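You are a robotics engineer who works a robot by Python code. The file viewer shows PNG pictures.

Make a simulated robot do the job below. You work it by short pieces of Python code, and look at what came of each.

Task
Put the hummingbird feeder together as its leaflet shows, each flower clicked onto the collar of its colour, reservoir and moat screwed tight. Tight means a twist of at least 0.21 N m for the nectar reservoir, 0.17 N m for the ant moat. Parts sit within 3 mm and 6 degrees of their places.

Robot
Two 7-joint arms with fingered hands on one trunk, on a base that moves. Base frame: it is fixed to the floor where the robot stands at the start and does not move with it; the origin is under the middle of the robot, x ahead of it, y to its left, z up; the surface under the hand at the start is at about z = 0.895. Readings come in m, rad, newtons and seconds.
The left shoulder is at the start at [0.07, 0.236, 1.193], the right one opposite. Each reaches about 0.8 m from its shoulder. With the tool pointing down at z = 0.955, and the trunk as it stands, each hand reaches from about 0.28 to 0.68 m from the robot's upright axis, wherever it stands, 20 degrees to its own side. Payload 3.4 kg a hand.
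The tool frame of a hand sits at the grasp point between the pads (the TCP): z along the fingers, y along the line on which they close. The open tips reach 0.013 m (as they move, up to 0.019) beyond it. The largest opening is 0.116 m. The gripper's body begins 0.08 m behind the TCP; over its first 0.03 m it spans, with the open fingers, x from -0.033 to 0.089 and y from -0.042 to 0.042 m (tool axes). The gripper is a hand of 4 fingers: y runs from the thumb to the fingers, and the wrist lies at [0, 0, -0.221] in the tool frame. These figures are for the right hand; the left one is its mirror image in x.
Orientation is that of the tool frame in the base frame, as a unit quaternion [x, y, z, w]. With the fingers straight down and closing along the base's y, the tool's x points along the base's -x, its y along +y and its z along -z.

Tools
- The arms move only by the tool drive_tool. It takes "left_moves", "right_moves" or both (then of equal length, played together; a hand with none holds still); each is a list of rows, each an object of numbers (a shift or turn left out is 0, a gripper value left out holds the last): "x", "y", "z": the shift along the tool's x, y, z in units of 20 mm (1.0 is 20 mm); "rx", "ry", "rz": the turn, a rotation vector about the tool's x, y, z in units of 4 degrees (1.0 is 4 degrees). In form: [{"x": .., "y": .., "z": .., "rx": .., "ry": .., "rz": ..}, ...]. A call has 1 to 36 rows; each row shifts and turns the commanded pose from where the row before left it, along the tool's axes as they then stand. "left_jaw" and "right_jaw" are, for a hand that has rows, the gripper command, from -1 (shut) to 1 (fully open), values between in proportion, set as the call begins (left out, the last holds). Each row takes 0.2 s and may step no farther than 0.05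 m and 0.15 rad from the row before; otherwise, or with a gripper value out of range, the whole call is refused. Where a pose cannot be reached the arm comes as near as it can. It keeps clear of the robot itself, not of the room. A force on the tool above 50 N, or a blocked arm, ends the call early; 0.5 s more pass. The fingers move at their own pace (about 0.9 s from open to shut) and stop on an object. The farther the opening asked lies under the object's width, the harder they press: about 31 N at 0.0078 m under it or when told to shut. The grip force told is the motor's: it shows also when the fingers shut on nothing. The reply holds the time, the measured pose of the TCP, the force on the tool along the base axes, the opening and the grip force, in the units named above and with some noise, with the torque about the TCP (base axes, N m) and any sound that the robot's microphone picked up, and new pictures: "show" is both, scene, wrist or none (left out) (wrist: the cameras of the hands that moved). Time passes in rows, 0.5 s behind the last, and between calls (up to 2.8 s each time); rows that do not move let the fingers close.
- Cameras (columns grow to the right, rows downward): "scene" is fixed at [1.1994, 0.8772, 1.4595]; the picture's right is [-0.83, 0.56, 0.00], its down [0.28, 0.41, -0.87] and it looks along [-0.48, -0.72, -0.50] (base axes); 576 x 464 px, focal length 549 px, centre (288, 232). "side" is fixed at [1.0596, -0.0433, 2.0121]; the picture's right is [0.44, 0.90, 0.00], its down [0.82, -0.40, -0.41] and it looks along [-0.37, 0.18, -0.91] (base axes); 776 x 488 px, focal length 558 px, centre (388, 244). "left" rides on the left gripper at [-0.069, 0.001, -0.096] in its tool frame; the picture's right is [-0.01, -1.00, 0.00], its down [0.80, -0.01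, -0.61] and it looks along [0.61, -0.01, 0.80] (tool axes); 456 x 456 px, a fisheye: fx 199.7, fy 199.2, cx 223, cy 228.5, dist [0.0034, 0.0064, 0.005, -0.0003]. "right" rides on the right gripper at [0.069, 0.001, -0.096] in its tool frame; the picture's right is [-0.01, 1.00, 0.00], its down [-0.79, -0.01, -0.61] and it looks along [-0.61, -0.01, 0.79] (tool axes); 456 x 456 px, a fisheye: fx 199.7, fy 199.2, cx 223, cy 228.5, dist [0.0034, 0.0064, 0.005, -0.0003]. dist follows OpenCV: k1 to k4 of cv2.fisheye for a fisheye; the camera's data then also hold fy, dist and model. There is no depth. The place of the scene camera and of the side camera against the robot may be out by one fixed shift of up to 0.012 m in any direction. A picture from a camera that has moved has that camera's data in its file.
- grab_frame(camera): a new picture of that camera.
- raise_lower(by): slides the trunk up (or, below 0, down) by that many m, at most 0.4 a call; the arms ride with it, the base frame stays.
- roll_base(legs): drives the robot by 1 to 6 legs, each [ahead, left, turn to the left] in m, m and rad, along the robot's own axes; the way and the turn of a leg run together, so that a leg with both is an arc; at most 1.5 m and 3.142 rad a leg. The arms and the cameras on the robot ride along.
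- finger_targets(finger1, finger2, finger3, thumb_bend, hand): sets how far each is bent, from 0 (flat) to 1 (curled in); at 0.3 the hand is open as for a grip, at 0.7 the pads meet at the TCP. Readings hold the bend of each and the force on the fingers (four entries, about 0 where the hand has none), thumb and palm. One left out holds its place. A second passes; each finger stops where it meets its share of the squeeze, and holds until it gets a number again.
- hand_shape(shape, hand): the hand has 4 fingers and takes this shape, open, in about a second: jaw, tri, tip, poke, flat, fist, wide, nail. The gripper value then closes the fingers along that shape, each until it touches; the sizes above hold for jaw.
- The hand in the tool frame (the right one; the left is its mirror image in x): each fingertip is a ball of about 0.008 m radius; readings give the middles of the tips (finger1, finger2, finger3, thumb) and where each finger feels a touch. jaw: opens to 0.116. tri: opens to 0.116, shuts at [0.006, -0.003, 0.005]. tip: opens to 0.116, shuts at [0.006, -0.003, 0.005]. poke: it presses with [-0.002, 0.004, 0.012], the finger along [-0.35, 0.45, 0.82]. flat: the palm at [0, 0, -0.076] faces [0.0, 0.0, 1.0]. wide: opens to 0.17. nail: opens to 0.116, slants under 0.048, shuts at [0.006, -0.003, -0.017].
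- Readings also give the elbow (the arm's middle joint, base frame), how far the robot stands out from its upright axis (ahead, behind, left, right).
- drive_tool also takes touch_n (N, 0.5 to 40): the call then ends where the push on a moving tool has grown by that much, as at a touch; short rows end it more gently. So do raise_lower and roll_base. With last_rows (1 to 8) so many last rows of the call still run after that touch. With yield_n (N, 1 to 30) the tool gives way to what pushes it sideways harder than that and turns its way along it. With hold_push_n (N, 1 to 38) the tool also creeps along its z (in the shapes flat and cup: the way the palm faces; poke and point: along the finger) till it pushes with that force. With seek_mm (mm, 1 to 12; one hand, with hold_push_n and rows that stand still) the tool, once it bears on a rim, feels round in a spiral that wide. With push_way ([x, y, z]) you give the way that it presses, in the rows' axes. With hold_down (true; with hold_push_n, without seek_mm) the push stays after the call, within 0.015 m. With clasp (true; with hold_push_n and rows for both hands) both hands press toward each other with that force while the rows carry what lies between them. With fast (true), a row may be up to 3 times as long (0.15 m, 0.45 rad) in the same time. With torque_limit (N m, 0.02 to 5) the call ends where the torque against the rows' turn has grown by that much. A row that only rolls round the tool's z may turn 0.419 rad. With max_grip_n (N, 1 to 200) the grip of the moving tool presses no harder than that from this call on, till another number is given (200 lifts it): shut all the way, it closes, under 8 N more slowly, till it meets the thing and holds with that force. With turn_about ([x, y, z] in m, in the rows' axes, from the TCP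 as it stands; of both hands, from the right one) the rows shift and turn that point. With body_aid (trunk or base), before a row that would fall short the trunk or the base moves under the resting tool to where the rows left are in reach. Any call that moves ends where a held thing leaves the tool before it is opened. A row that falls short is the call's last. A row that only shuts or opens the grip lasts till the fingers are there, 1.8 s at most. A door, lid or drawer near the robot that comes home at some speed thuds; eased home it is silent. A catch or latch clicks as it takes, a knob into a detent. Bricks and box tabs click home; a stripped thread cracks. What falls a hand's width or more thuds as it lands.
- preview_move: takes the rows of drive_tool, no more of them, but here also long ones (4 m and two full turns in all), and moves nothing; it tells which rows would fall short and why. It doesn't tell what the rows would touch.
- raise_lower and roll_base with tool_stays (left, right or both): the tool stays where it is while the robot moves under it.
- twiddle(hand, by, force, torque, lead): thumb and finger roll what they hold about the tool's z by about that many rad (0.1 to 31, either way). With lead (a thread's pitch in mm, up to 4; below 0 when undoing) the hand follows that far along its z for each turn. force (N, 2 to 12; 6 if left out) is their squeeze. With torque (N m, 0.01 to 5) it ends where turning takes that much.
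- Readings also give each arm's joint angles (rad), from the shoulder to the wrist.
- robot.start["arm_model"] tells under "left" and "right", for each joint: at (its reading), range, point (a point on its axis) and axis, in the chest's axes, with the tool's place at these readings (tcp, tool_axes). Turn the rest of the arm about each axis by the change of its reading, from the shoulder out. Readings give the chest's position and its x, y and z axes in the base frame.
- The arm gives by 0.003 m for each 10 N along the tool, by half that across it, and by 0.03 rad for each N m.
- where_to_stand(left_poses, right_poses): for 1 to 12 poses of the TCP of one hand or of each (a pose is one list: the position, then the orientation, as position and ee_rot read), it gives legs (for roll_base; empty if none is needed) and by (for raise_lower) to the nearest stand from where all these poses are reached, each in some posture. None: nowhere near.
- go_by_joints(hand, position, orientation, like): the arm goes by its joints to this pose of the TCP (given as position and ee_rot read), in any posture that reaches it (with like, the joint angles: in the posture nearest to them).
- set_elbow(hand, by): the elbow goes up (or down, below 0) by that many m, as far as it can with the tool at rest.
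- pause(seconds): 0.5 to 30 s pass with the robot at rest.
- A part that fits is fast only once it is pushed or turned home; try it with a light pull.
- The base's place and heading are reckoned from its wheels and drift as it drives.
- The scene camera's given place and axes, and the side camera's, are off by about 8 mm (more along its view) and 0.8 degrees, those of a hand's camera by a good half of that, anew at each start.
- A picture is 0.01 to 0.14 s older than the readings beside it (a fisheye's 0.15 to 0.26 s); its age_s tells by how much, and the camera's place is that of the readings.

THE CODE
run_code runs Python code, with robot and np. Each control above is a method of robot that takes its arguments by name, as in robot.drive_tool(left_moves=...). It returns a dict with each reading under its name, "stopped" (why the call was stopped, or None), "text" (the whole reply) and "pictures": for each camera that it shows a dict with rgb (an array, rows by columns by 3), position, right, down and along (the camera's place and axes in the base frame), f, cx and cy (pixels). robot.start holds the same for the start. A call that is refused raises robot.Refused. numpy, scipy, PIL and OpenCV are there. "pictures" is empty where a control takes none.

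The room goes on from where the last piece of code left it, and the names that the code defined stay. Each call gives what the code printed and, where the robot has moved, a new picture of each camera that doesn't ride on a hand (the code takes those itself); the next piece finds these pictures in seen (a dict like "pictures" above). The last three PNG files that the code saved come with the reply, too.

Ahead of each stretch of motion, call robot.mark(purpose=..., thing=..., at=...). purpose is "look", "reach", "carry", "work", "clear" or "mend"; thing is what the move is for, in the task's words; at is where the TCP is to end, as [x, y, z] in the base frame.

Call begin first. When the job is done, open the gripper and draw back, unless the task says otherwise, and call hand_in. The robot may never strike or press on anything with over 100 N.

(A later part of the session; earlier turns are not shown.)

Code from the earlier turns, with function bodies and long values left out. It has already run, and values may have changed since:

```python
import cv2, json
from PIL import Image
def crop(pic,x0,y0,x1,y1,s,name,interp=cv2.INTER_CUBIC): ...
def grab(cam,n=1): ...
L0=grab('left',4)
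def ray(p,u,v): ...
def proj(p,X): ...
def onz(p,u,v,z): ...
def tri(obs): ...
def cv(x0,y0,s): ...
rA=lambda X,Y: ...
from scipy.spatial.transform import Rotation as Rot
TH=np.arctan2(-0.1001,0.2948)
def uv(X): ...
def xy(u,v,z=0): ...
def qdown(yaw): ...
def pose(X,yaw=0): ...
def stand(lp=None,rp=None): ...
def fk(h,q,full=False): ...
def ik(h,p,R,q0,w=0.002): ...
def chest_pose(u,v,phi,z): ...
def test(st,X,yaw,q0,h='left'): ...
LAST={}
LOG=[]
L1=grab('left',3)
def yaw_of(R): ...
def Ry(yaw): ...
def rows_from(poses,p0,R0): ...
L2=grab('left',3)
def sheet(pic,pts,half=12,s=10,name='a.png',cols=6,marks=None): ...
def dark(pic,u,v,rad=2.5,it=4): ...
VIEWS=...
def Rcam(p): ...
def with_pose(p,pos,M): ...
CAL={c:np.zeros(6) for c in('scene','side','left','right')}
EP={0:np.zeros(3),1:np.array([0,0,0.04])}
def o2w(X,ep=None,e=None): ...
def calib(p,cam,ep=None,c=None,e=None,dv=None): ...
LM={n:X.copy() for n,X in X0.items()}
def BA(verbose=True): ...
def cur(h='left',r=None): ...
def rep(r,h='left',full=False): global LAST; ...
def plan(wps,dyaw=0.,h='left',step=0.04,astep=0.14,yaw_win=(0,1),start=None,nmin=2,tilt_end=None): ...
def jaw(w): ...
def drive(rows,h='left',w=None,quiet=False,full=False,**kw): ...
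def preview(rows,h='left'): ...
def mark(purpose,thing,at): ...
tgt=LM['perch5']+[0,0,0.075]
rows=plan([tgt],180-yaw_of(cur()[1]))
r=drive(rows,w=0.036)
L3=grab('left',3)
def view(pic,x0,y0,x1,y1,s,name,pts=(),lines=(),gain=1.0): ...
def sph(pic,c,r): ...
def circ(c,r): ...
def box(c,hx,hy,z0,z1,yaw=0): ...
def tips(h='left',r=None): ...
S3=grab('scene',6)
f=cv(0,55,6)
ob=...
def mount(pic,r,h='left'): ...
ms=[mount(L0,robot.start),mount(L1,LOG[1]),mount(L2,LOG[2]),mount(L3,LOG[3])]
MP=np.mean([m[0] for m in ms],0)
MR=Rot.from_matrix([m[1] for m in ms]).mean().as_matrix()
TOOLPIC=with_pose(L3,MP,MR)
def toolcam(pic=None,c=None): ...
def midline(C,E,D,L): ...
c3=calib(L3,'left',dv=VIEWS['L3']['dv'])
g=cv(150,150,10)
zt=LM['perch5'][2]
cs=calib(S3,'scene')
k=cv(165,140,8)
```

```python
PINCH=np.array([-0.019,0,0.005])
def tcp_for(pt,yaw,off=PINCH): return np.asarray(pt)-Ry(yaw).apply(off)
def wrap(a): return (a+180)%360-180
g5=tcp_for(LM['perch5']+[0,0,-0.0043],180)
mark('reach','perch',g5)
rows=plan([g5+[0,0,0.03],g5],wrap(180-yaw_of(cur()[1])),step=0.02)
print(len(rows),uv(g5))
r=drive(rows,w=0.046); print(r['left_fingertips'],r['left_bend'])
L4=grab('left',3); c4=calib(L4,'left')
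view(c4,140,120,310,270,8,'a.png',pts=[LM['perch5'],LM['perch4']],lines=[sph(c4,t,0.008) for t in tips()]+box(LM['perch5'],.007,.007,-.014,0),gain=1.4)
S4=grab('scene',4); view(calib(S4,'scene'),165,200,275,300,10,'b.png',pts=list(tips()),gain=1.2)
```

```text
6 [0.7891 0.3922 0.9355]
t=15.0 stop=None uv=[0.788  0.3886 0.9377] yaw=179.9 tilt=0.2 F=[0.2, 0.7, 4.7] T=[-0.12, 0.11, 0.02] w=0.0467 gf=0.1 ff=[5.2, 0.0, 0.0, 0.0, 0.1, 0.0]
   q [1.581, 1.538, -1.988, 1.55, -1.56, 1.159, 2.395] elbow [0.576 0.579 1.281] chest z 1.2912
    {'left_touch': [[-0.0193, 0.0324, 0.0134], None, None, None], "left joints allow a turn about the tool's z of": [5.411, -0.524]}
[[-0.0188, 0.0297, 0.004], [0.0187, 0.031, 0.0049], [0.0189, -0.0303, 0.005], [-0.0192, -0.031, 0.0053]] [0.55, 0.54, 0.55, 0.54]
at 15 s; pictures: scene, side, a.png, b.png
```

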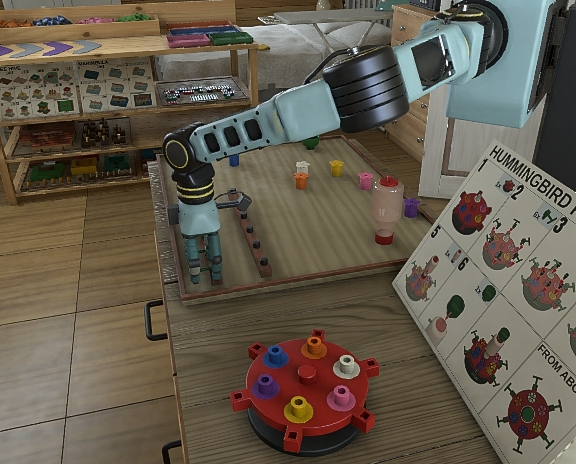

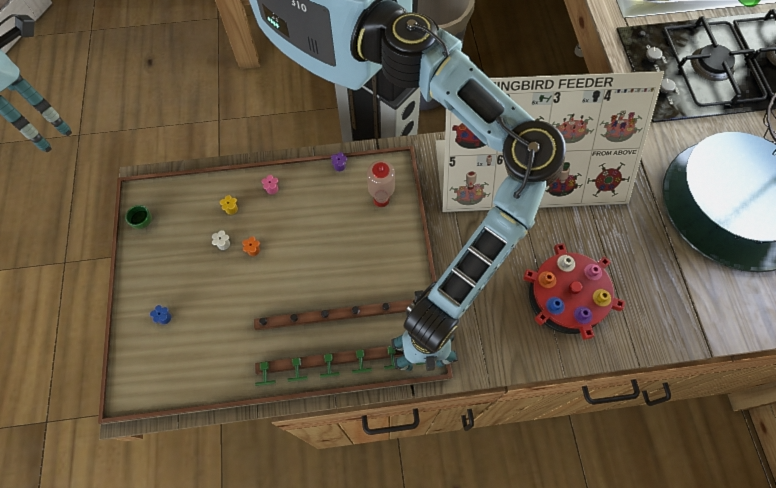

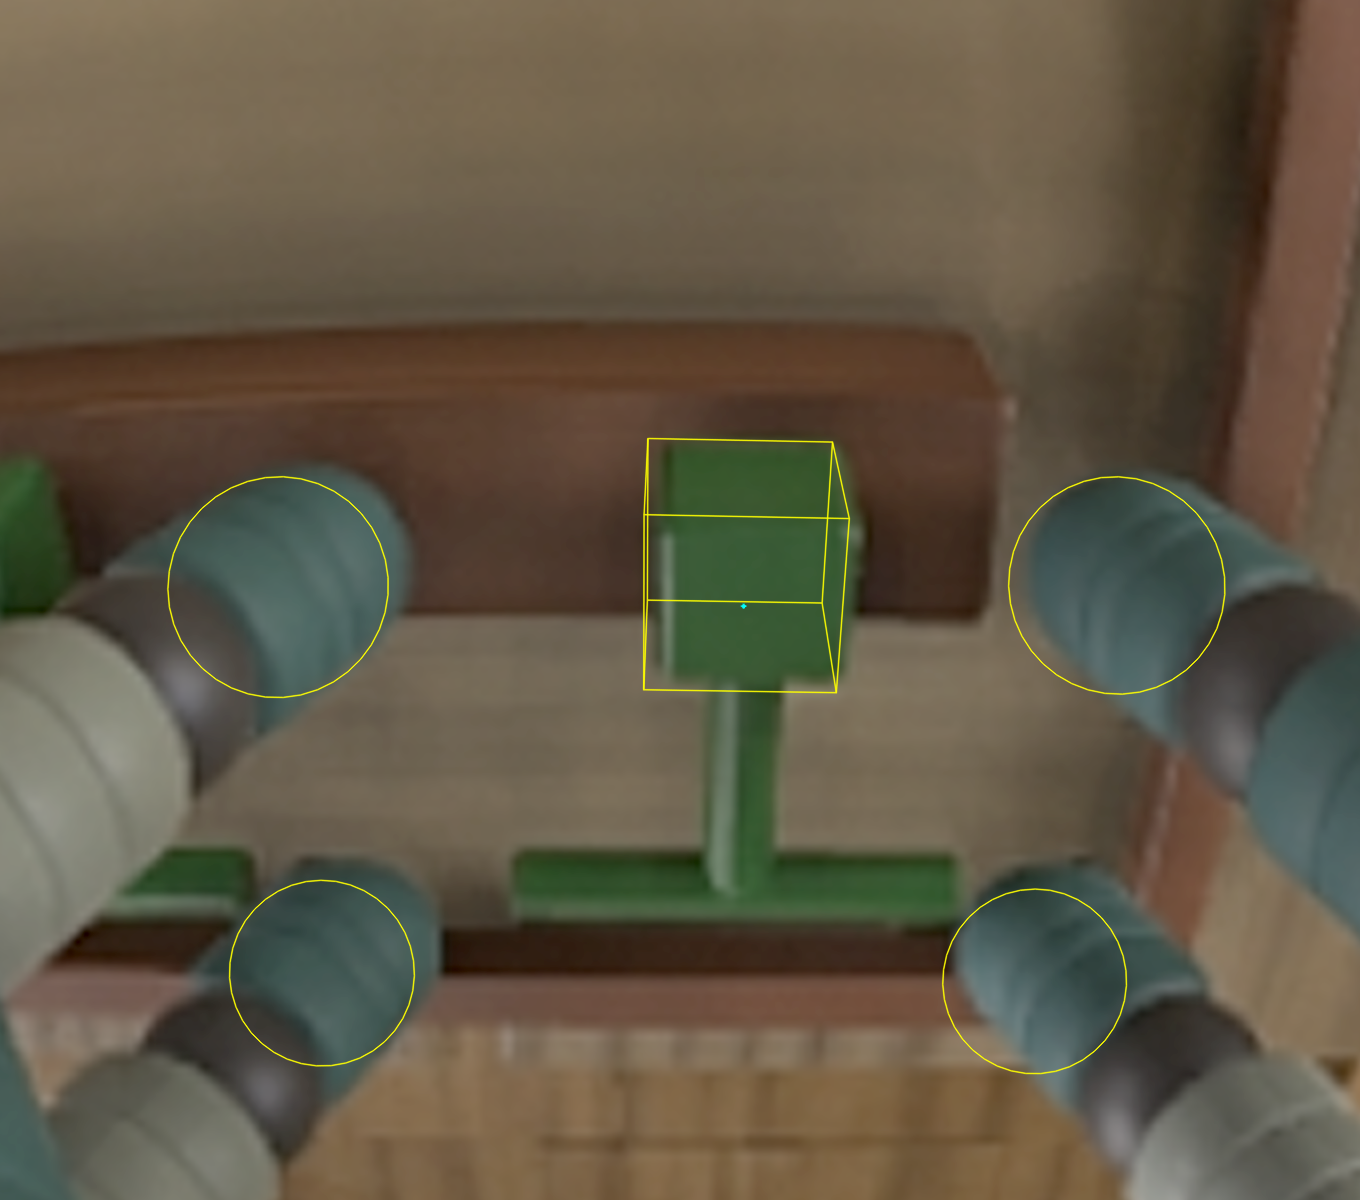

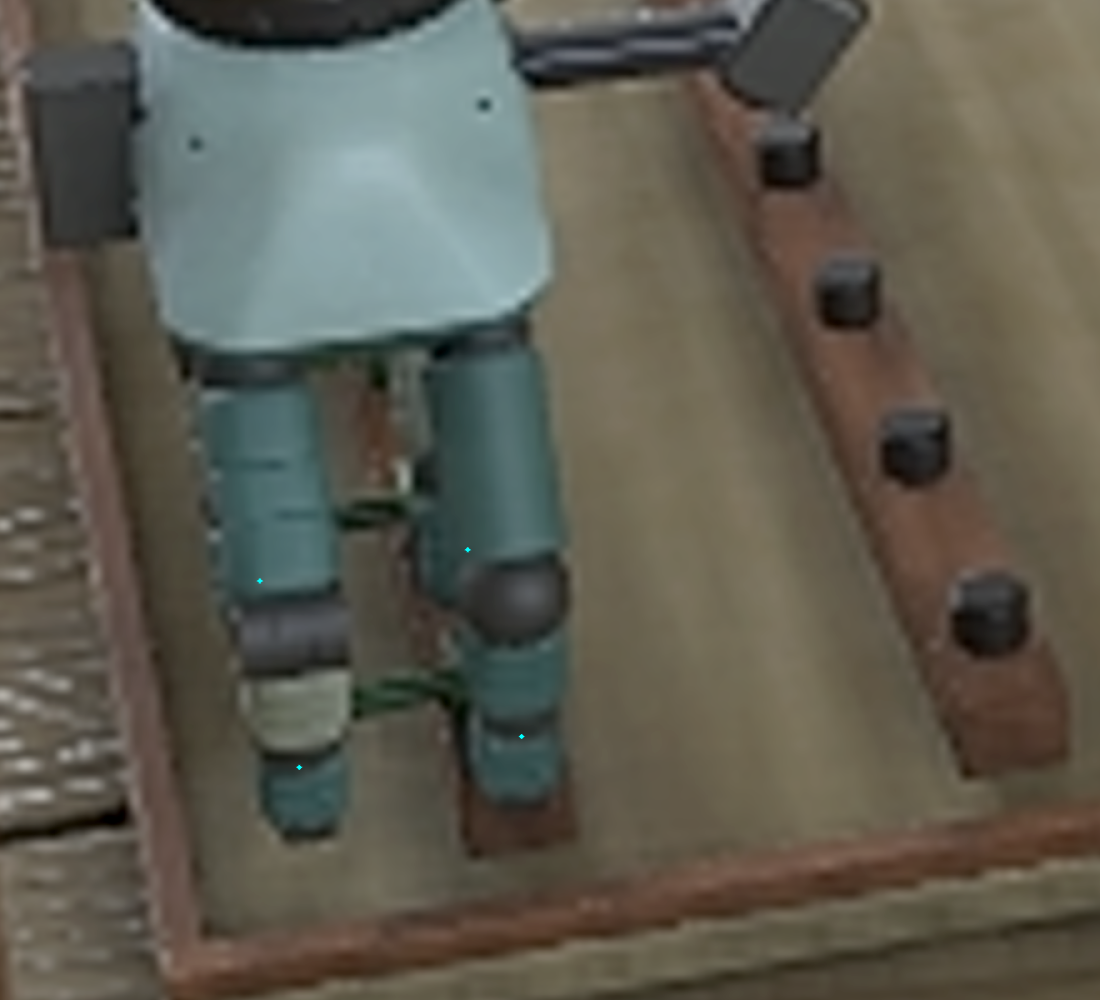

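```python
MP=np.array([-0.0693,0.0010,-0.0960])
print(mount(L4,LAST)[0], MR)
TOOLPIC=with_pose(L3,MP,MR)
def fuse(pic,r,h='left'):
    """mean of the picture's pose and the pose that the reading gives"""
    p=np.array(r[h+'_position']);R=Rot.from_quat(r[h+'_ee_rot'])
    pos=(p+R.apply(MP)+pic['position'])/2; M=Rot.from_matrix([R.as_matrix()@MR,Rcam(pic)]).mean().as_matrix()
    return with_pose(pic,pos,M)
VIEWS['L0']['pic']=fuse(L0,robot.start); VIEWS['L2']['pic']=fuse(L2,LOG[2]); VIEWS['L3']['pic']=fuse(L3,LOG[3])
crop(L4,0,0,456,456,3,'c.png')
c4=calib(fuse(L4,LAST),'left')
pts={n:proj(c4,LM[n]) for n in ['plug5','plug4','plug3','perch5','perch4','perch3','perch2','perch1']}
sheet(dict(rgb=np.clip(255*(L4['rgb']/255.)**.7,0,255).astype(np.uint8)),pts,half=20,s=10,cols=4)
print(pts)
```

```text
[-0.0694 -0.0001 -0.0958] [[-0.0078  0.7952  0.6062]
 [-1.     -0.0071 -0.0036]
 [ 0.0014 -0.6063  0.7953]]
{'plug5': array([236.9313,  27.8536]), 'plug4': array([114.3322,  42.6152]), 'plug3': array([33.8162, 75.2194]), 'perch5': array([233.5686, 195.2132]), 'perch4': array([130.2174, 196.3382]), 'perch3': array([ 60.153 , 200.7318]), 'perch2': array([ 17.8978, 205.0685]), 'perch1': array([ -9.3085, 208.0654])}
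at 15 s; pictures: c.png, a.png
```

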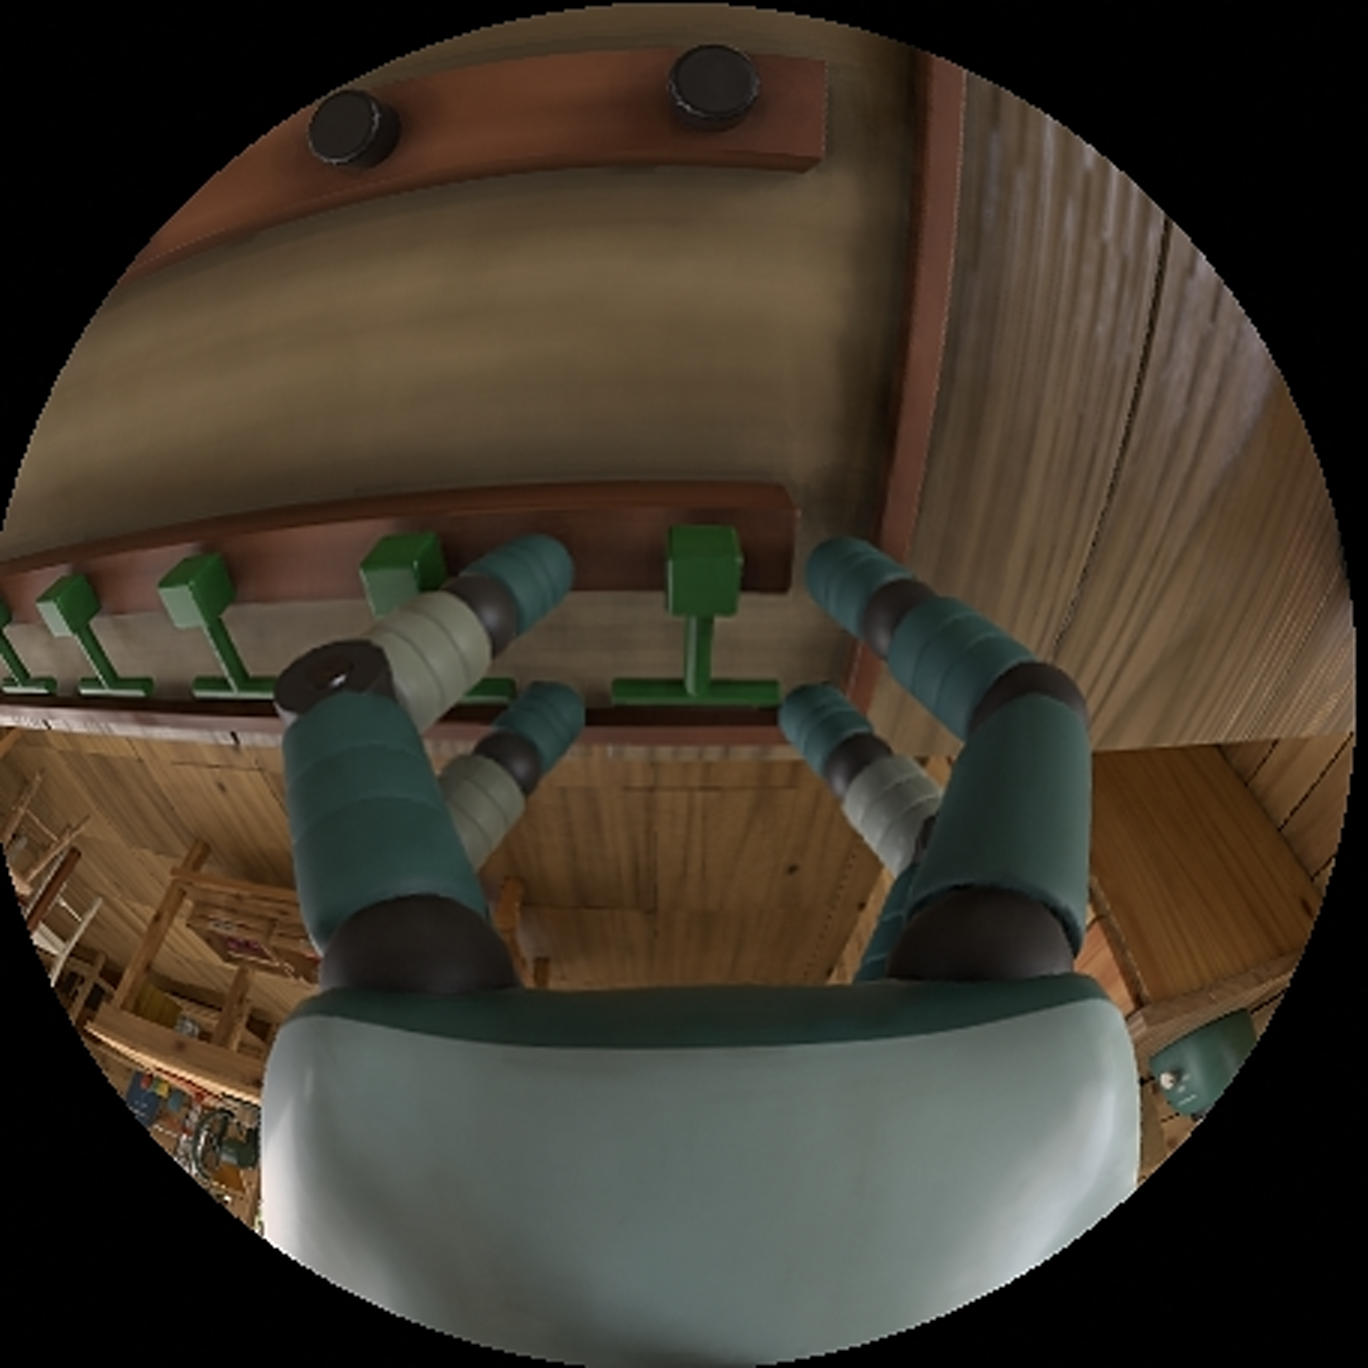

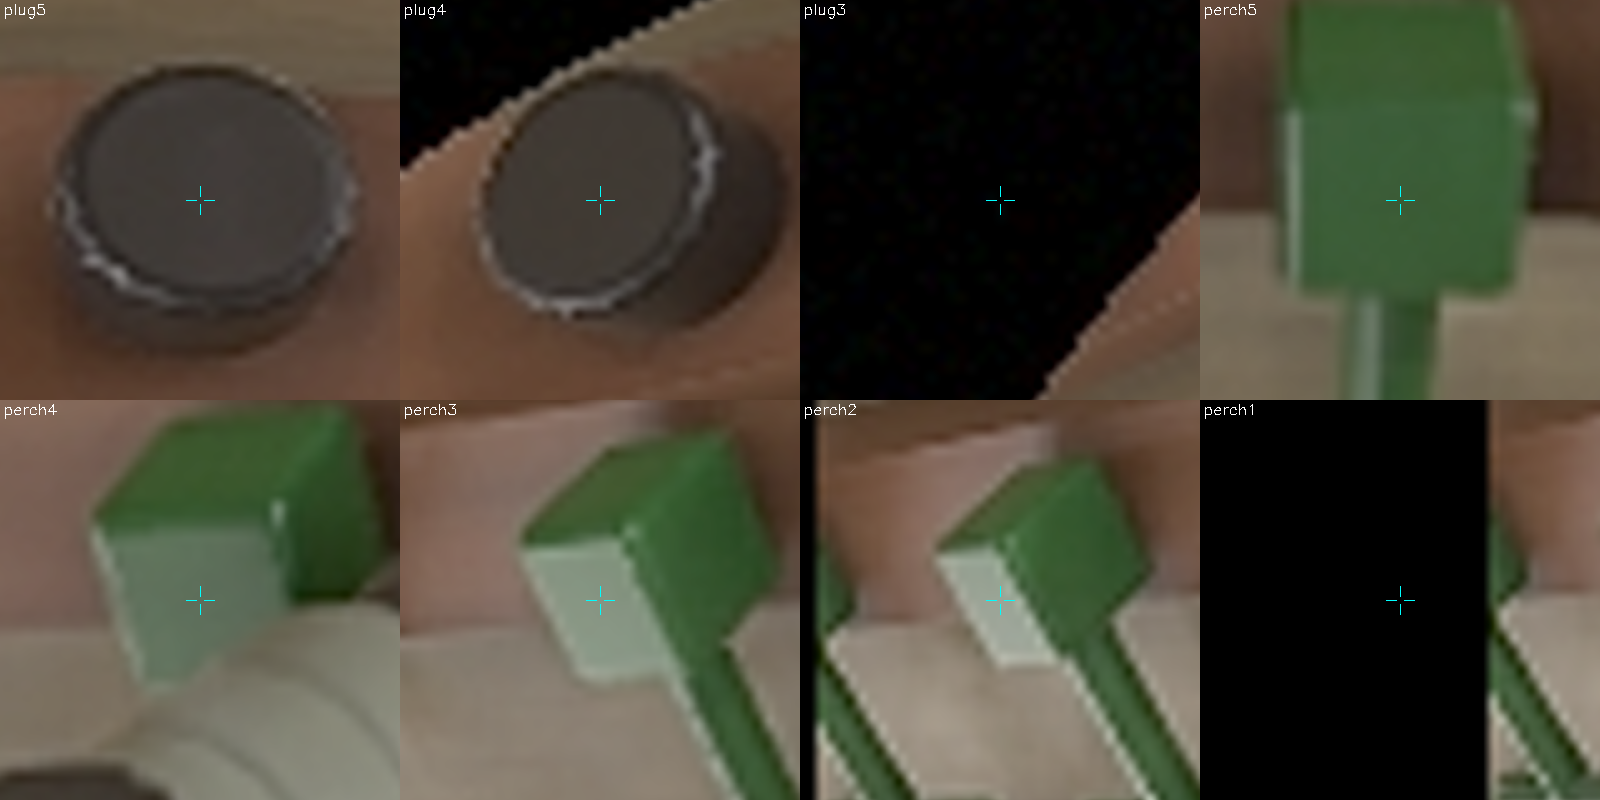

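```python
off=dict(plug5=(.5,-1.9),plug4=(-.6,-1.2),perch5=(.5,0),perch4=(.5,.5),perch3=(.2,1.3),perch2=(.2,.8))
VIEWS['L4']=dict(cam='left',pic=fuse(L4,LAST),ep=1,obs={n:pts[n]+np.array(o) for n,o in off.items()})
def tipcon(C,E,D,L):
    q=toolcam(c=C['left']); out=[]
    for (y,vn,vf,gn,gf) in [(0.026,188.7,237.2,61.2,52.5),(0.0307,190.75,237.0,None,64.6)]:
        for x,vv,gg in((-0.019,vn,gn),(0.019,vf,gf)):
            a=proj(q,sph(q,np.array([x,y,0.005]),0.008)); b=proj(q,sph(q,np.array([x,-y,0.005]),0.008))
            ca=proj(q,np.array([[x,y-.008,0.005],[x,-y+.008,0.005]]))
            out.append((ca[:,1].mean()-vv)/1.5)
            if gg: out.append((b[:,0].min()-a[:,0].max()-gg)/1.0)
    return np.array(out)
TIPC=dict(z=0.9243+0.0143)
def touchcon(C,E,D,L): return [(L['perch5'][2]-TIPC['z'])/0.0008]
EXTRA=[midline,tipcon,touchcon]
import inspect
src_sigma=np.r_[[.0005]*3,[.0012]*3]
BA()
print(tipcon(CAL,EP,None,LM),touchcon(CAL,EP,None,LM),toolcam()['position'])
for n in LM: print(n,uv(LM[n]))
def hand_from_view(k):
    v=VIEWS[k]; q=calib(v['pic'],'left',v['ep'],dv=v['dv']); t=toolcam()
    R=Rcam(q)@Rcam(t).T; return q['position']-R@t['position'],Rot.from_matrix(R)
p,R=hand_from_view('L4'); print(uv(p),yaw_of(R),'cube top in tool',R.inv().apply(LM['perch5']-p))
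```

```text
scene 33 rms 0.19 worst moat [0.38 0.95] 
side 33 rms 0.18 worst stud [-1.    0.19] 
L0 7 rms 0.25 worst moat [0.63 0.57] [-0.0002  0.0002 -0.0001  0.0007  0.0006  0.0002]
R0 6 rms 0.08 worst f_purple [0.03 0.2 ] [ 0.0002 -0.0002 -0.     -0.0004 -0.0004 -0.0005]
L2 14 rms 0.23 worst stud [-0.32  0.97] [ 0.0001 -0.0001  0.0002 -0.0004 -0.0003  0.0003]
R1 8 rms 0.21 worst plug1 [0.49 0.06] [ 0.0001  0.0002  0.      0.0006 -0.0003  0.0005]
L3 12 rms 0.25 worst plug5 [-0.35 -0.57] [-0.0002  0.      0.0001  0.0004  0.0001 -0.0001]
L4 6 rms 0.26 worst perch3 [-0.18 -0.5 ] [ 0.     -0.0001 -0.0002 -0.     -0.0001 -0.0005]
{'scene': array([ 0.0019, -0.0067,  0.0025,  0.0014, -0.0027,  0.0108]), 'side': array([ 0.0014, -0.0004,  0.0032, -0.0066, -0.0068,  0.0019]), 'left': array([-0.0018,  0.0015, -0.0038, -0.0032, -0.0032, -0.0034]), 'right': array([-0.0024,  0.0034, -0.0005, -0.0005,  0.0044,  0.003 ])} {0: array([0., 0., 0.]), 1: array([-0.001 ,  0.0036,  0.0214])}
[ 0.2848  0.0026  0.931  -0.7854 -0.9641  1.0423  0.3857] [np.float64(0.09917099952183595)] [-0.0704  0.0028 -0.0999]
c_orange [0.6694 0.6606 0.9622]
c_white [0.6391 0.7074 0.9622]
c_pink [0.6647 0.7568 0.9622]
c_yellow [0.72   0.7596 0.9622]
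c_purple [0.7503 0.7127 0.9622]
c_blue [0.7247 0.6634 0.9622]
s_orange [0.653  0.6288 0.9459]
s_white [0.6033 0.7057 0.9458]
s_pink [0.6451 0.7871 0.9458]
s_yellow [0.7364 0.7916 0.9458]
s_purple [0.7859 0.7146 0.9458]
s_blue [0.744  0.6334 0.9459]
neck [0.6945 0.7102 0.9586]
perch0 [0.7689 0.0841 0.9387]
perch1 [0.7691 0.1458 0.9387]
perch2 [0.7695 0.2076 0.9387]
perch3 [0.7693 0.2692 0.9387]
perch4 [0.7688 0.331  0.9387]
perch5 [0.7687 0.3928 0.9387]
plug0 [0.6789 0.0837 0.9323]
plug1 [0.6788 0.1449 0.9323]
plug2 [0.6789 0.2068 0.9323]
plug3 [0.6789 0.2687 0.9323]
plug4 [0.6786 0.3308 0.9323]
plug5 [0.6784 0.3925 0.9323]
f_blue [ 0.6401 -0.1208  0.9388]
f_white [0.4888 0.0004 0.9388]
f_orange [0.5117 0.0645 0.9388]
f_yellow [0.4058 0.0187 0.9388]
f_pink [0.3659 0.1103 0.9388]
f_purple [0.3256 0.2675 0.9388]
moat [ 0.4139 -0.1741  0.94  ]
stud [0.4257 0.3509 1.0461]
[0.7867 0.3895 0.9375] 179.97697940551367 cube top in tool [-0.018  -0.0032 -0.0013]
at 15 s; pictures: none, as the robot has not moved
```

```python
def trow(x=0,y=0,z=0,rx=0,ry=0,rz=0): return dict(x=x/20,y=y/20,z=z/20,rx=rx/4,ry=ry/4,rz=rz/4)   # mm, degrees
mark('reach','perch',tcp_for(LM['perch5']+[0,0,-0.0045],180))
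r=drive([trow(0.7,-2.2,-3.5)])
L5=grab('left',3); c5=calib(fuse(L5,LAST),'left')
view(c5,140,120,310,270,8,'a.png',pts=[LM['perch5'],LM['perch4']],lines=[sph(c5,t,0.008) for t in tips()]+box(LM['perch5'],.007,.007,-.014,0),gain=1.4)
```

```text
t=15.6 stop=None uv=[0.7877 0.3916 0.9391] yaw=179.8 tilt=0.2 F=[-0.2, 0.7, 2.1] T=[-0.03, 0.04, -0.01] w=0.0467 gf=0.2 ff=[1.1, 0.0, 0.0, 0.0, 0.0, 0.0]
   q [1.583, 1.545, -1.984, 1.555, -1.564, 1.166, 2.391] elbow [0.573 0.581 1.281] chest z 1.2915
    {'left_touch': [[-0.0183, 0.0352, 0.0141], None, None, None], "left joints allow a turn about the tool's z of": [5.411, -0.524]}
at 16 s; pictures: scene, side, a.png
```

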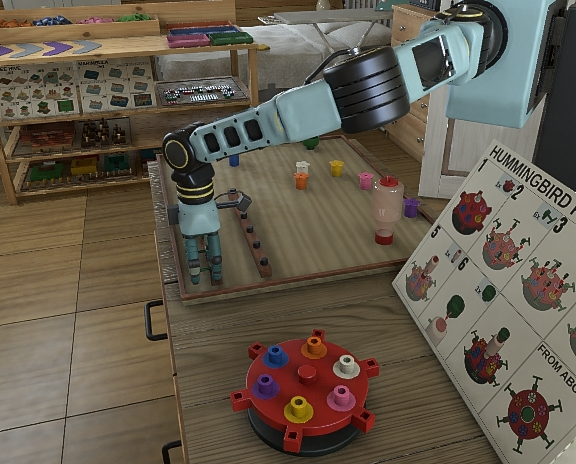

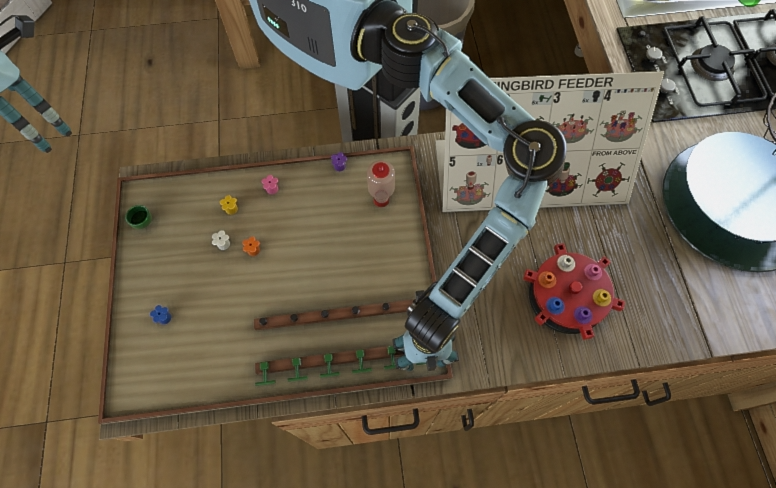

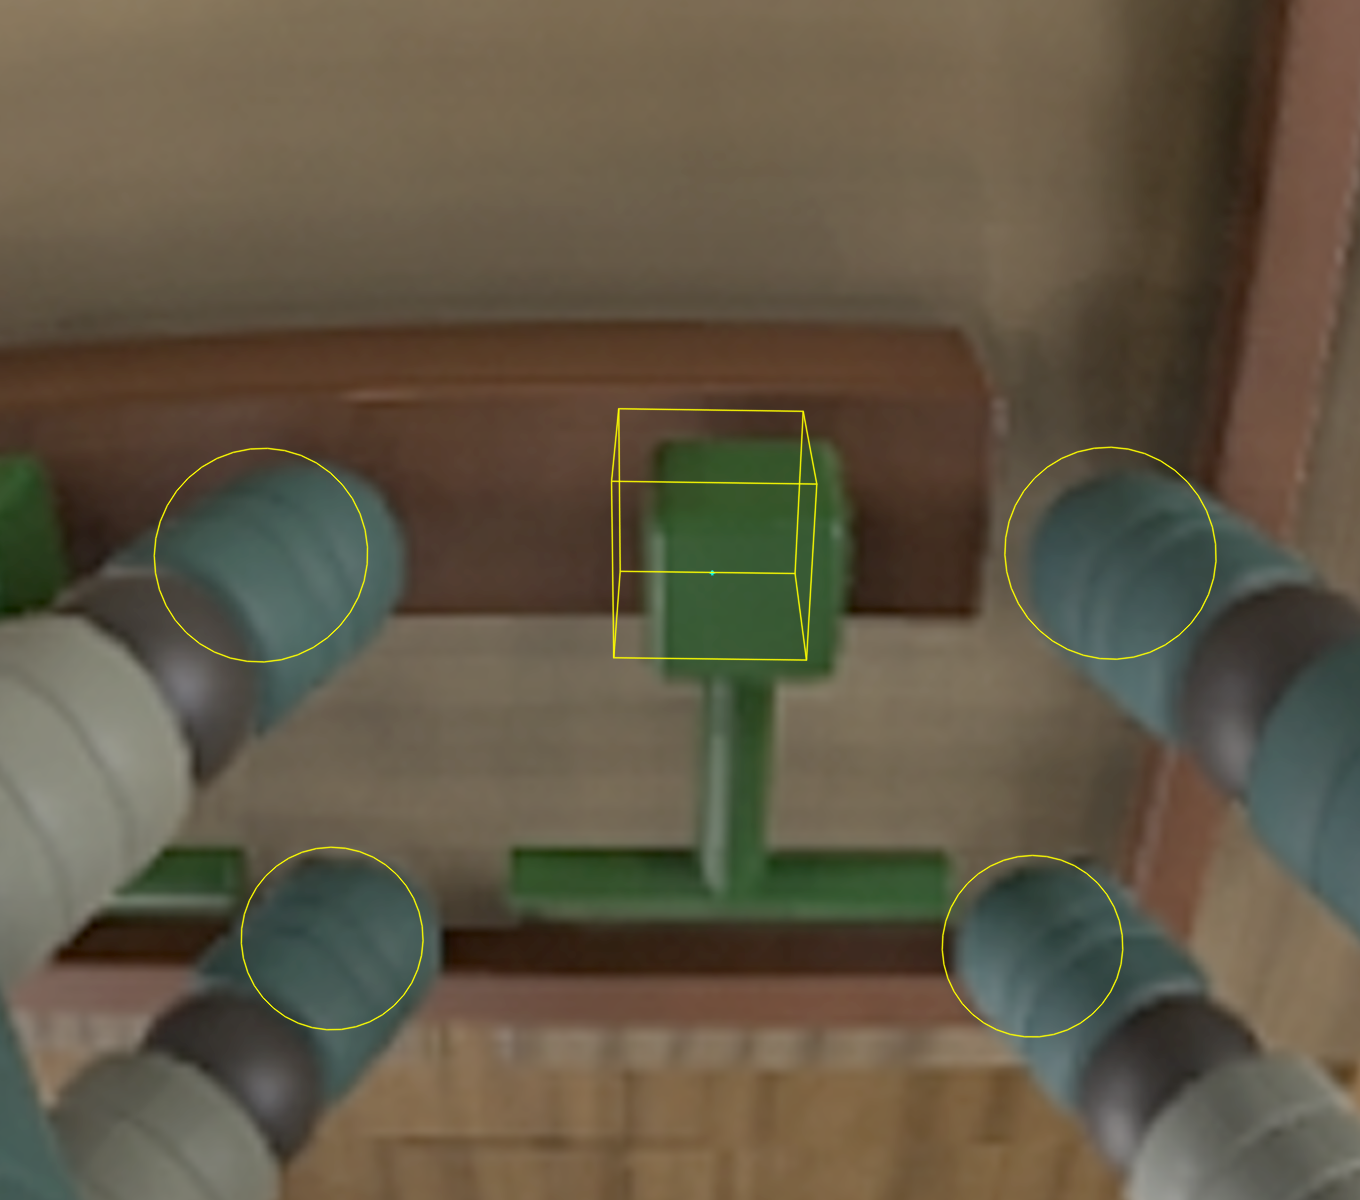

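```python
print('mount L5',mount(L5,LAST)[0],mount(L5,LAST)[1][:,2],L5['position'],L5['age_s'])
print('L4',L4['position'],L4['age_s'])
L6=grab('left',3); print('mount L6',mount(L6,LAST)[0],mount(L6,LAST)[1][:,2],L6['position'],L6['age_s'])
c6=calib(L6,'left'); t6=toolcam(L6)
a=view(c6,140,120,310,270,8,None,pts=[LM['perch5'],LM['perch4']],lines=box(LM['perch5'],.007,.007,-.014,0),gain=1.4)
Image.fromarray(a).save('a.png')
view(t6,140,120,310,270,8,'b.png',lines=[sph(t6,np.array(t),0.008) for t in LAST['left_fingertips']],gain=1.4)
print(np.abs(L6['rgb'].astype(float)-L5['rgb']).mean())
```

```text
mount L5 [-0.0682 -0.0004 -0.0968] [ 0.6062 -0.0081  0.7953] [0.8061 0.1243 1.0359] 0.224
L4 [0.8029 0.1222 1.0335] 0.205
mount L6 [-0.0682 -0.0004 -0.0968] [ 0.6062 -0.0081  0.7953] [0.8061 0.1243 1.0359] 0.224
2.611510272391505
at 16 s; pictures: a.png, b.png
```

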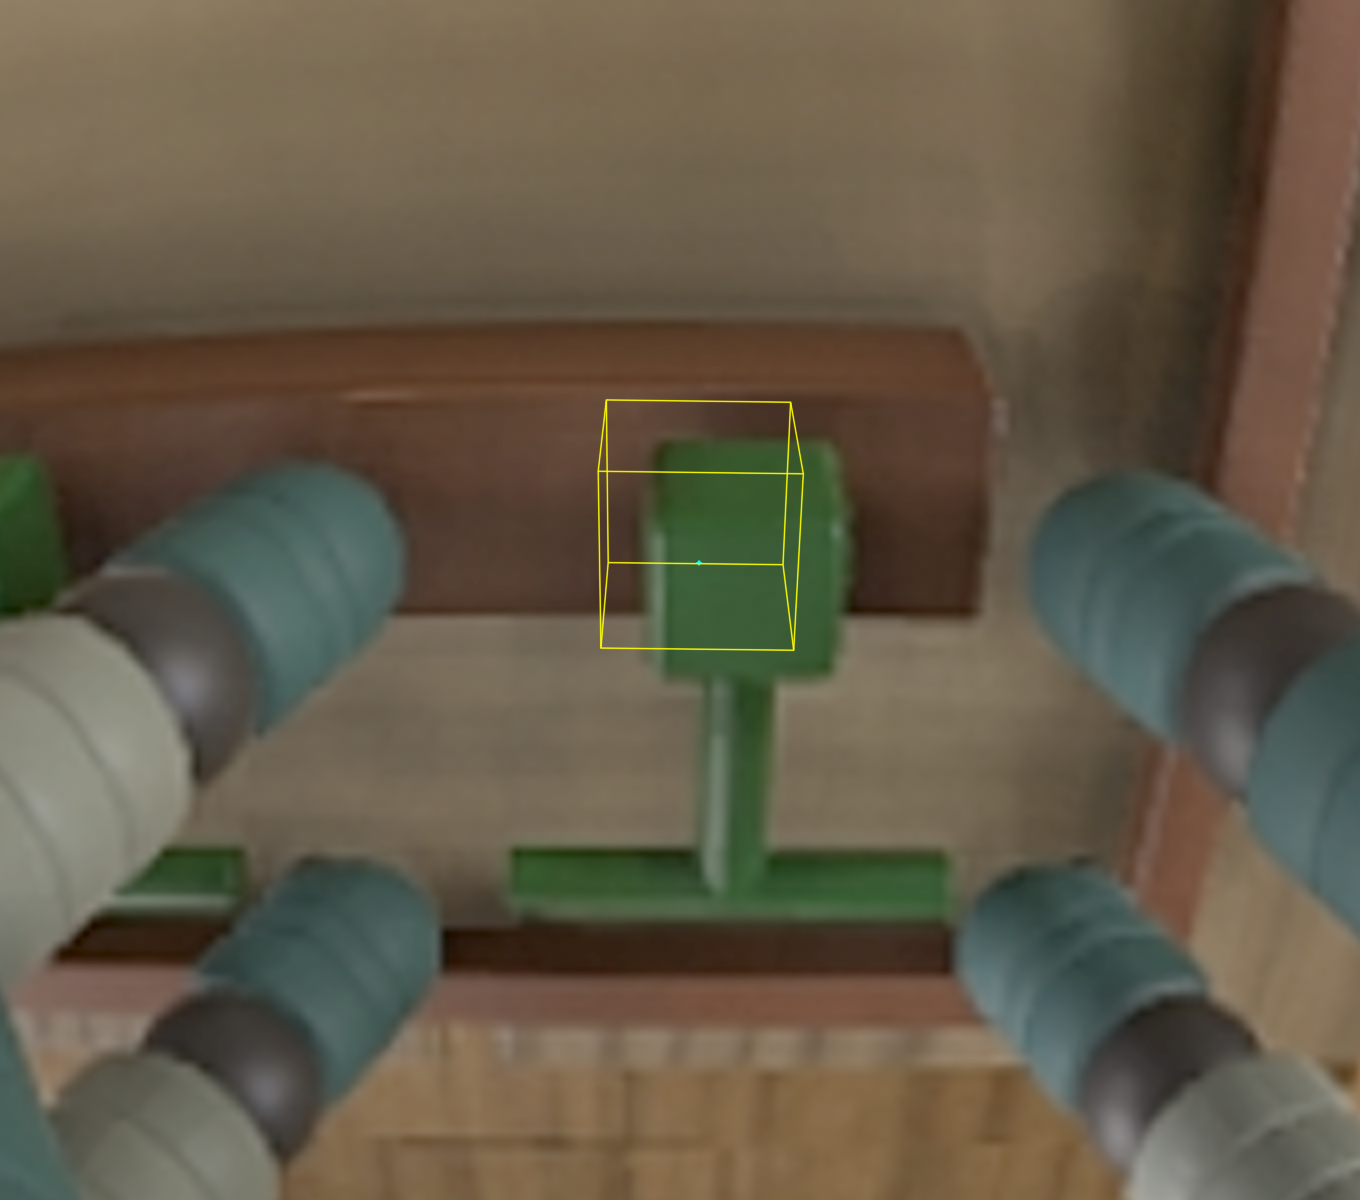

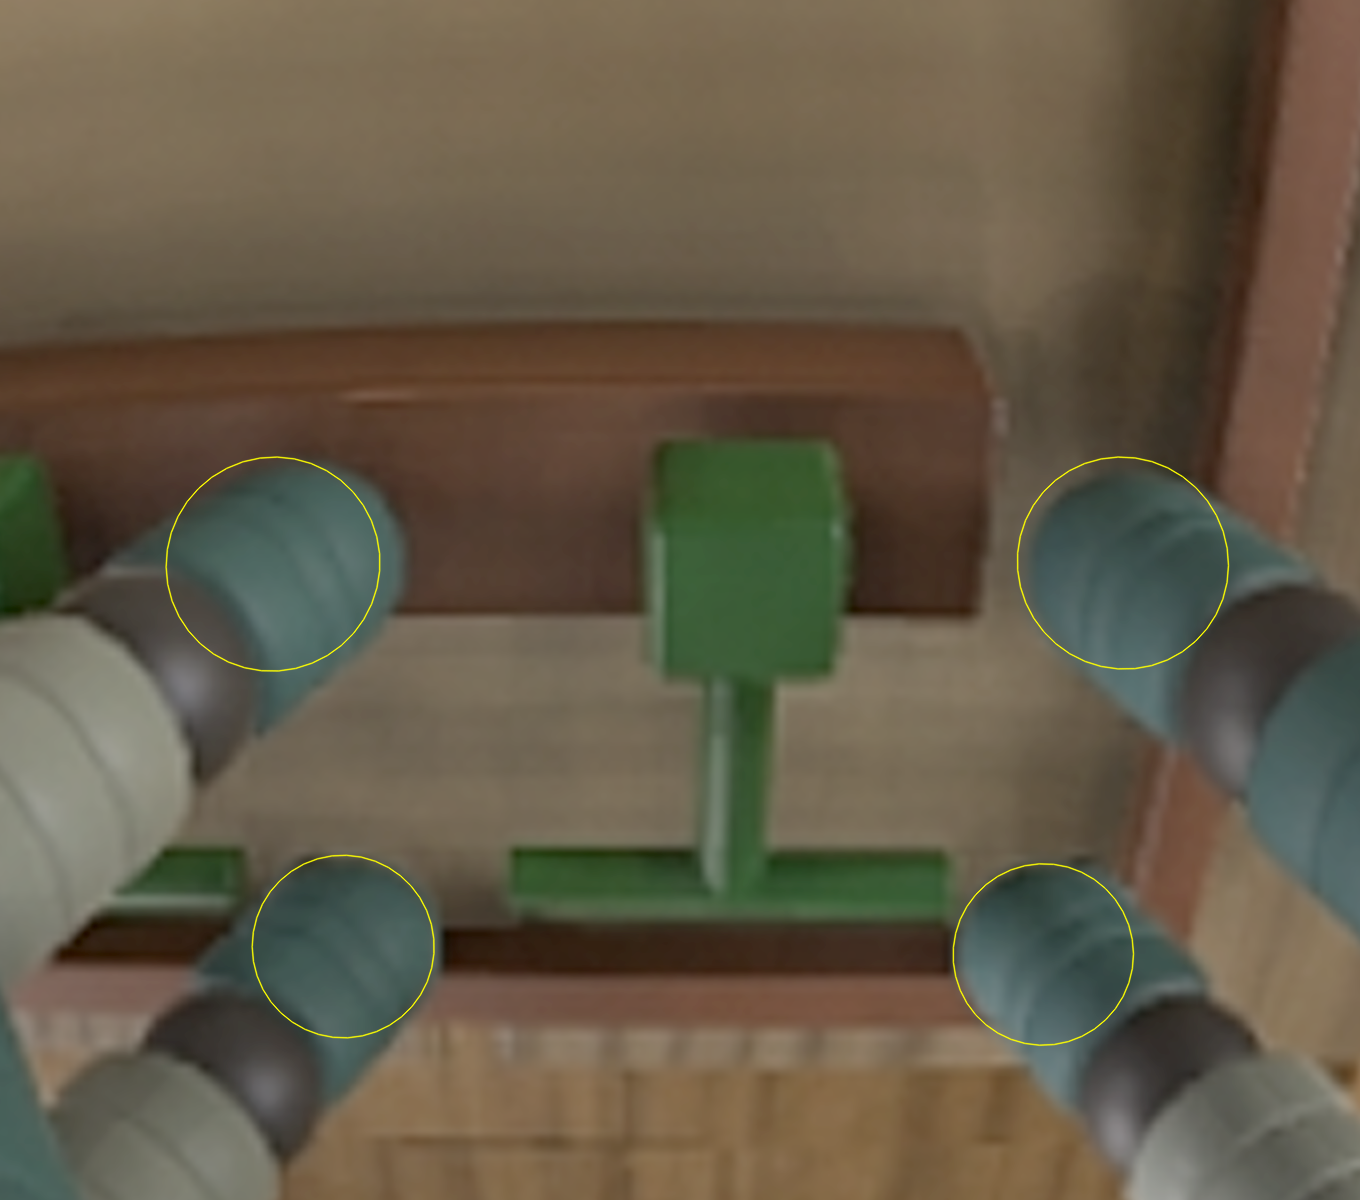

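```python
r=robot.finger_targets(finger1=0.72,thumb_bend=0.72,hand='left'); rep(r); print(r['left_fingertips'],r['left_bend'])
L7=grab('left',3); c7=calib(L7,'left'); print(mount(L7,LAST)[0])
view(c7,140,120,310,270,8,'a.png',pts=[LM['perch5'],LM['perch4']],lines=[sph(c7,t,0.008) for t in tips()]+box(LM['perch5'],.007,.007,-.014,0),gain=1.4)
```

```text
t=16.9 stop=None uv=[0.7862 0.3951 0.9415] yaw=179.6 tilt=0.7 F=[2.2, 7.7, 5.2] T=[0.14, 0.06, -0.16] w=0.0097 gf=12.5 ff=[8.9, 0.1, 0.0, 0.1, 15.6, 0.0]
   q [1.585, 1.541, -1.983, 1.552, -1.569, 1.182, 2.389] elbow [0.577 0.579 1.284] chest z 1.2923
    {'left_mean force': [2.63, 5.57, 4.6], 'left_touch': [[-0.0182, 0.013, 0.0077], None, None, [-0.0173, -0.0038, 0.0068]], 'right_mean force': [0.06, -0.04, -0.17]}
[[-0.0189, 0.0154, 0.0054], [0.0187, 0.031, 0.0049], [0.0189, -0.0303, 0.005], [-0.0183, -0.008, 0.0067]] [0.64, 0.54, 0.55, 0.7]
[-0.0687  0.0017 -0.0943]
at 17 s; pictures: scene, side, a.png
```

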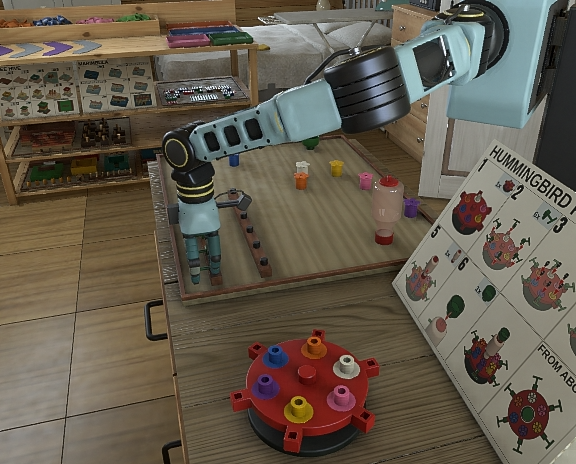

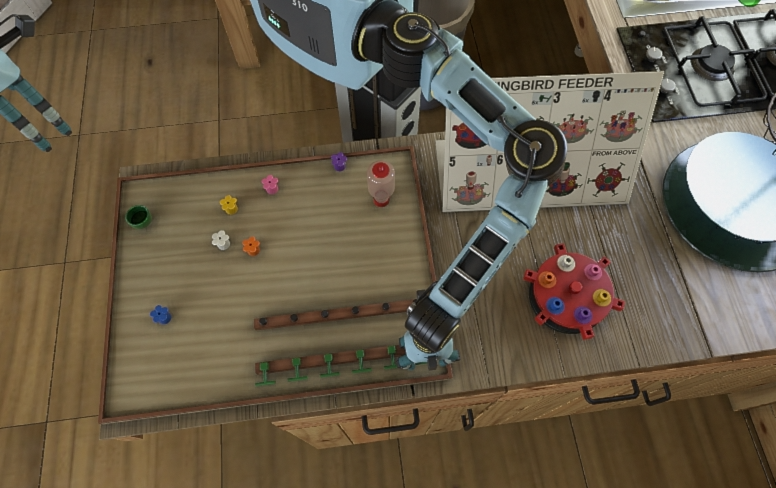

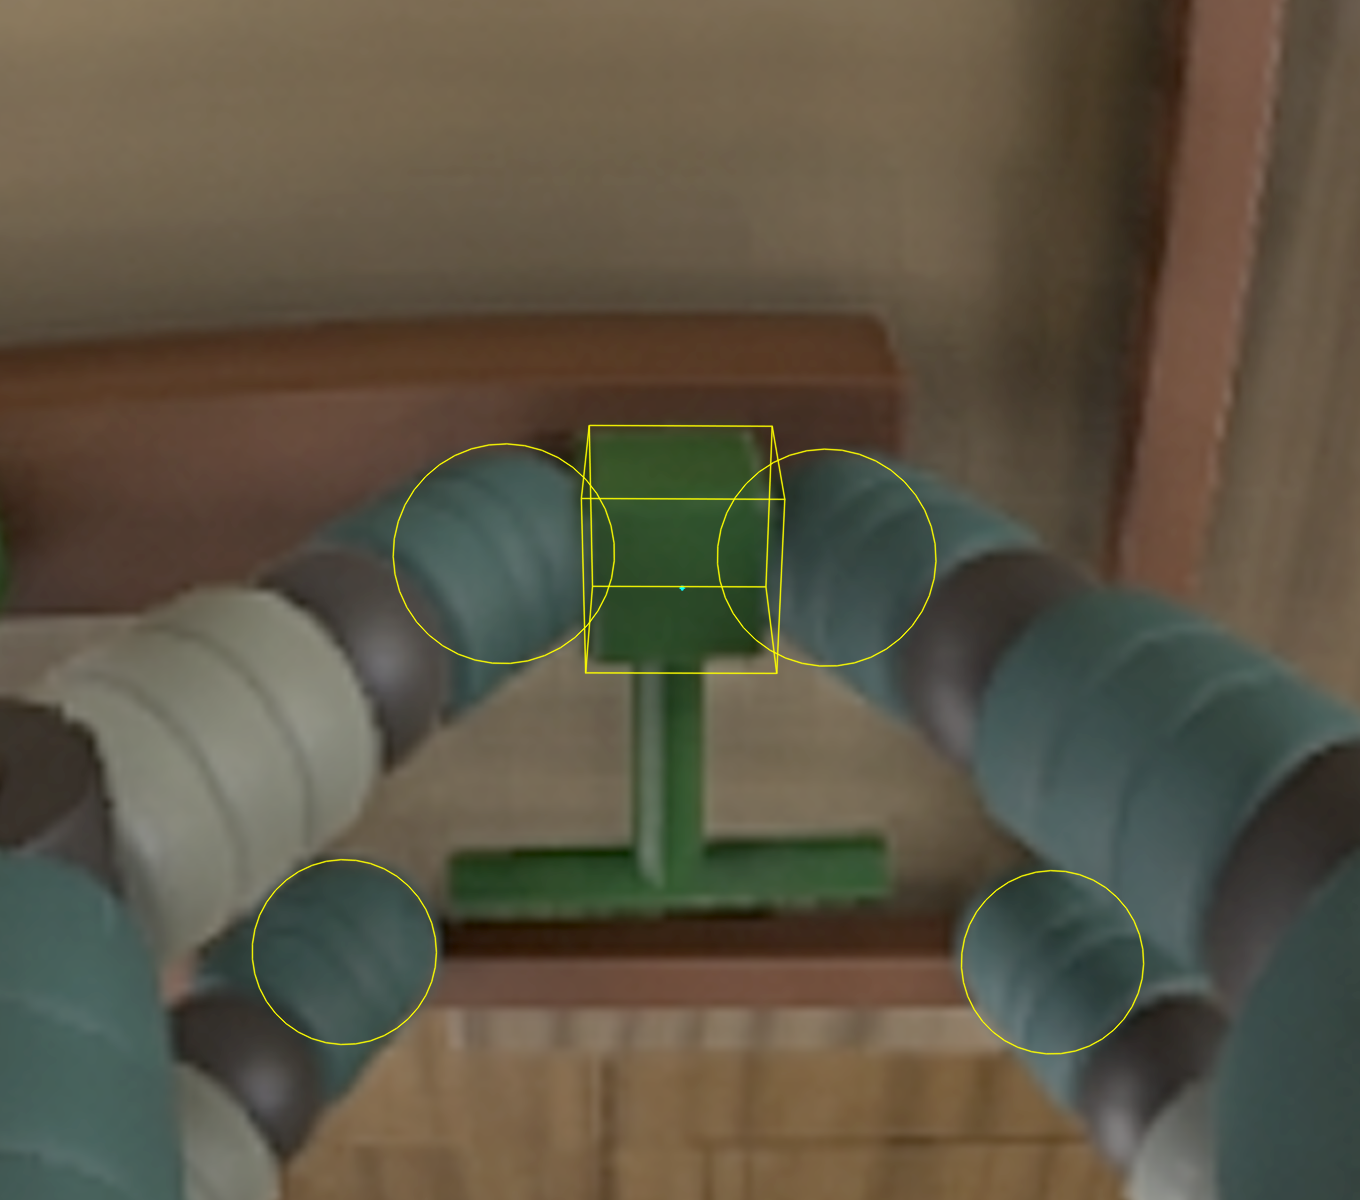

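```python
p,R=cur()
mark('carry','perch',p+[0,0,0.05])
r=drive([trow(0,-1.8,-1),trow(0,0,-2),trow(z=-4),trow(z=-7),trow(z=-11),trow(z=-14),trow(z=-9),trow()]); print(r['left_fingertips'],r['left_bend'])
L8=grab('left',3); t8=toolcam(L8)
view(t8,140,120,310,270,8,'a.png',gain=1.4)
S8=grab('scene',4); view(calib(S8,'scene'),165,190,265,290,10,'b.png',gain=1.2)
```

```text
t=18.8 stop=None uv=[0.7866 0.396  0.9865] yaw=179.8 tilt=0.1 F=[-0.1, 0.3, 0.6] T=[0.0, 0.01, -0.03] w=0.0097 gf=9.7 ff=[9.7, 0.1, 0.0, 0.0, 9.8, 0.0]
   q [1.641, 1.616, -1.885, 1.625, -1.592, 1.323, 2.393] elbow [0.562 0.593 1.282] chest z 1.2909
    {'left_touch': [[-0.0197, 0.0133, 0.0057], None, None, [-0.0175, -0.0009, 0.0056]], "left joints allow a turn about the tool's z of": [5.411, -0.524]}
[[-0.0197, 0.0195, 0.0072], [0.0187, 0.031, 0.0049], [0.0189, -0.0303, 0.005], [-0.0179, -0.0059, 0.006]] [0.62, 0.54, 0.55, 0.7]
at 19 s; pictures: scene, side, a.png, b.png
```

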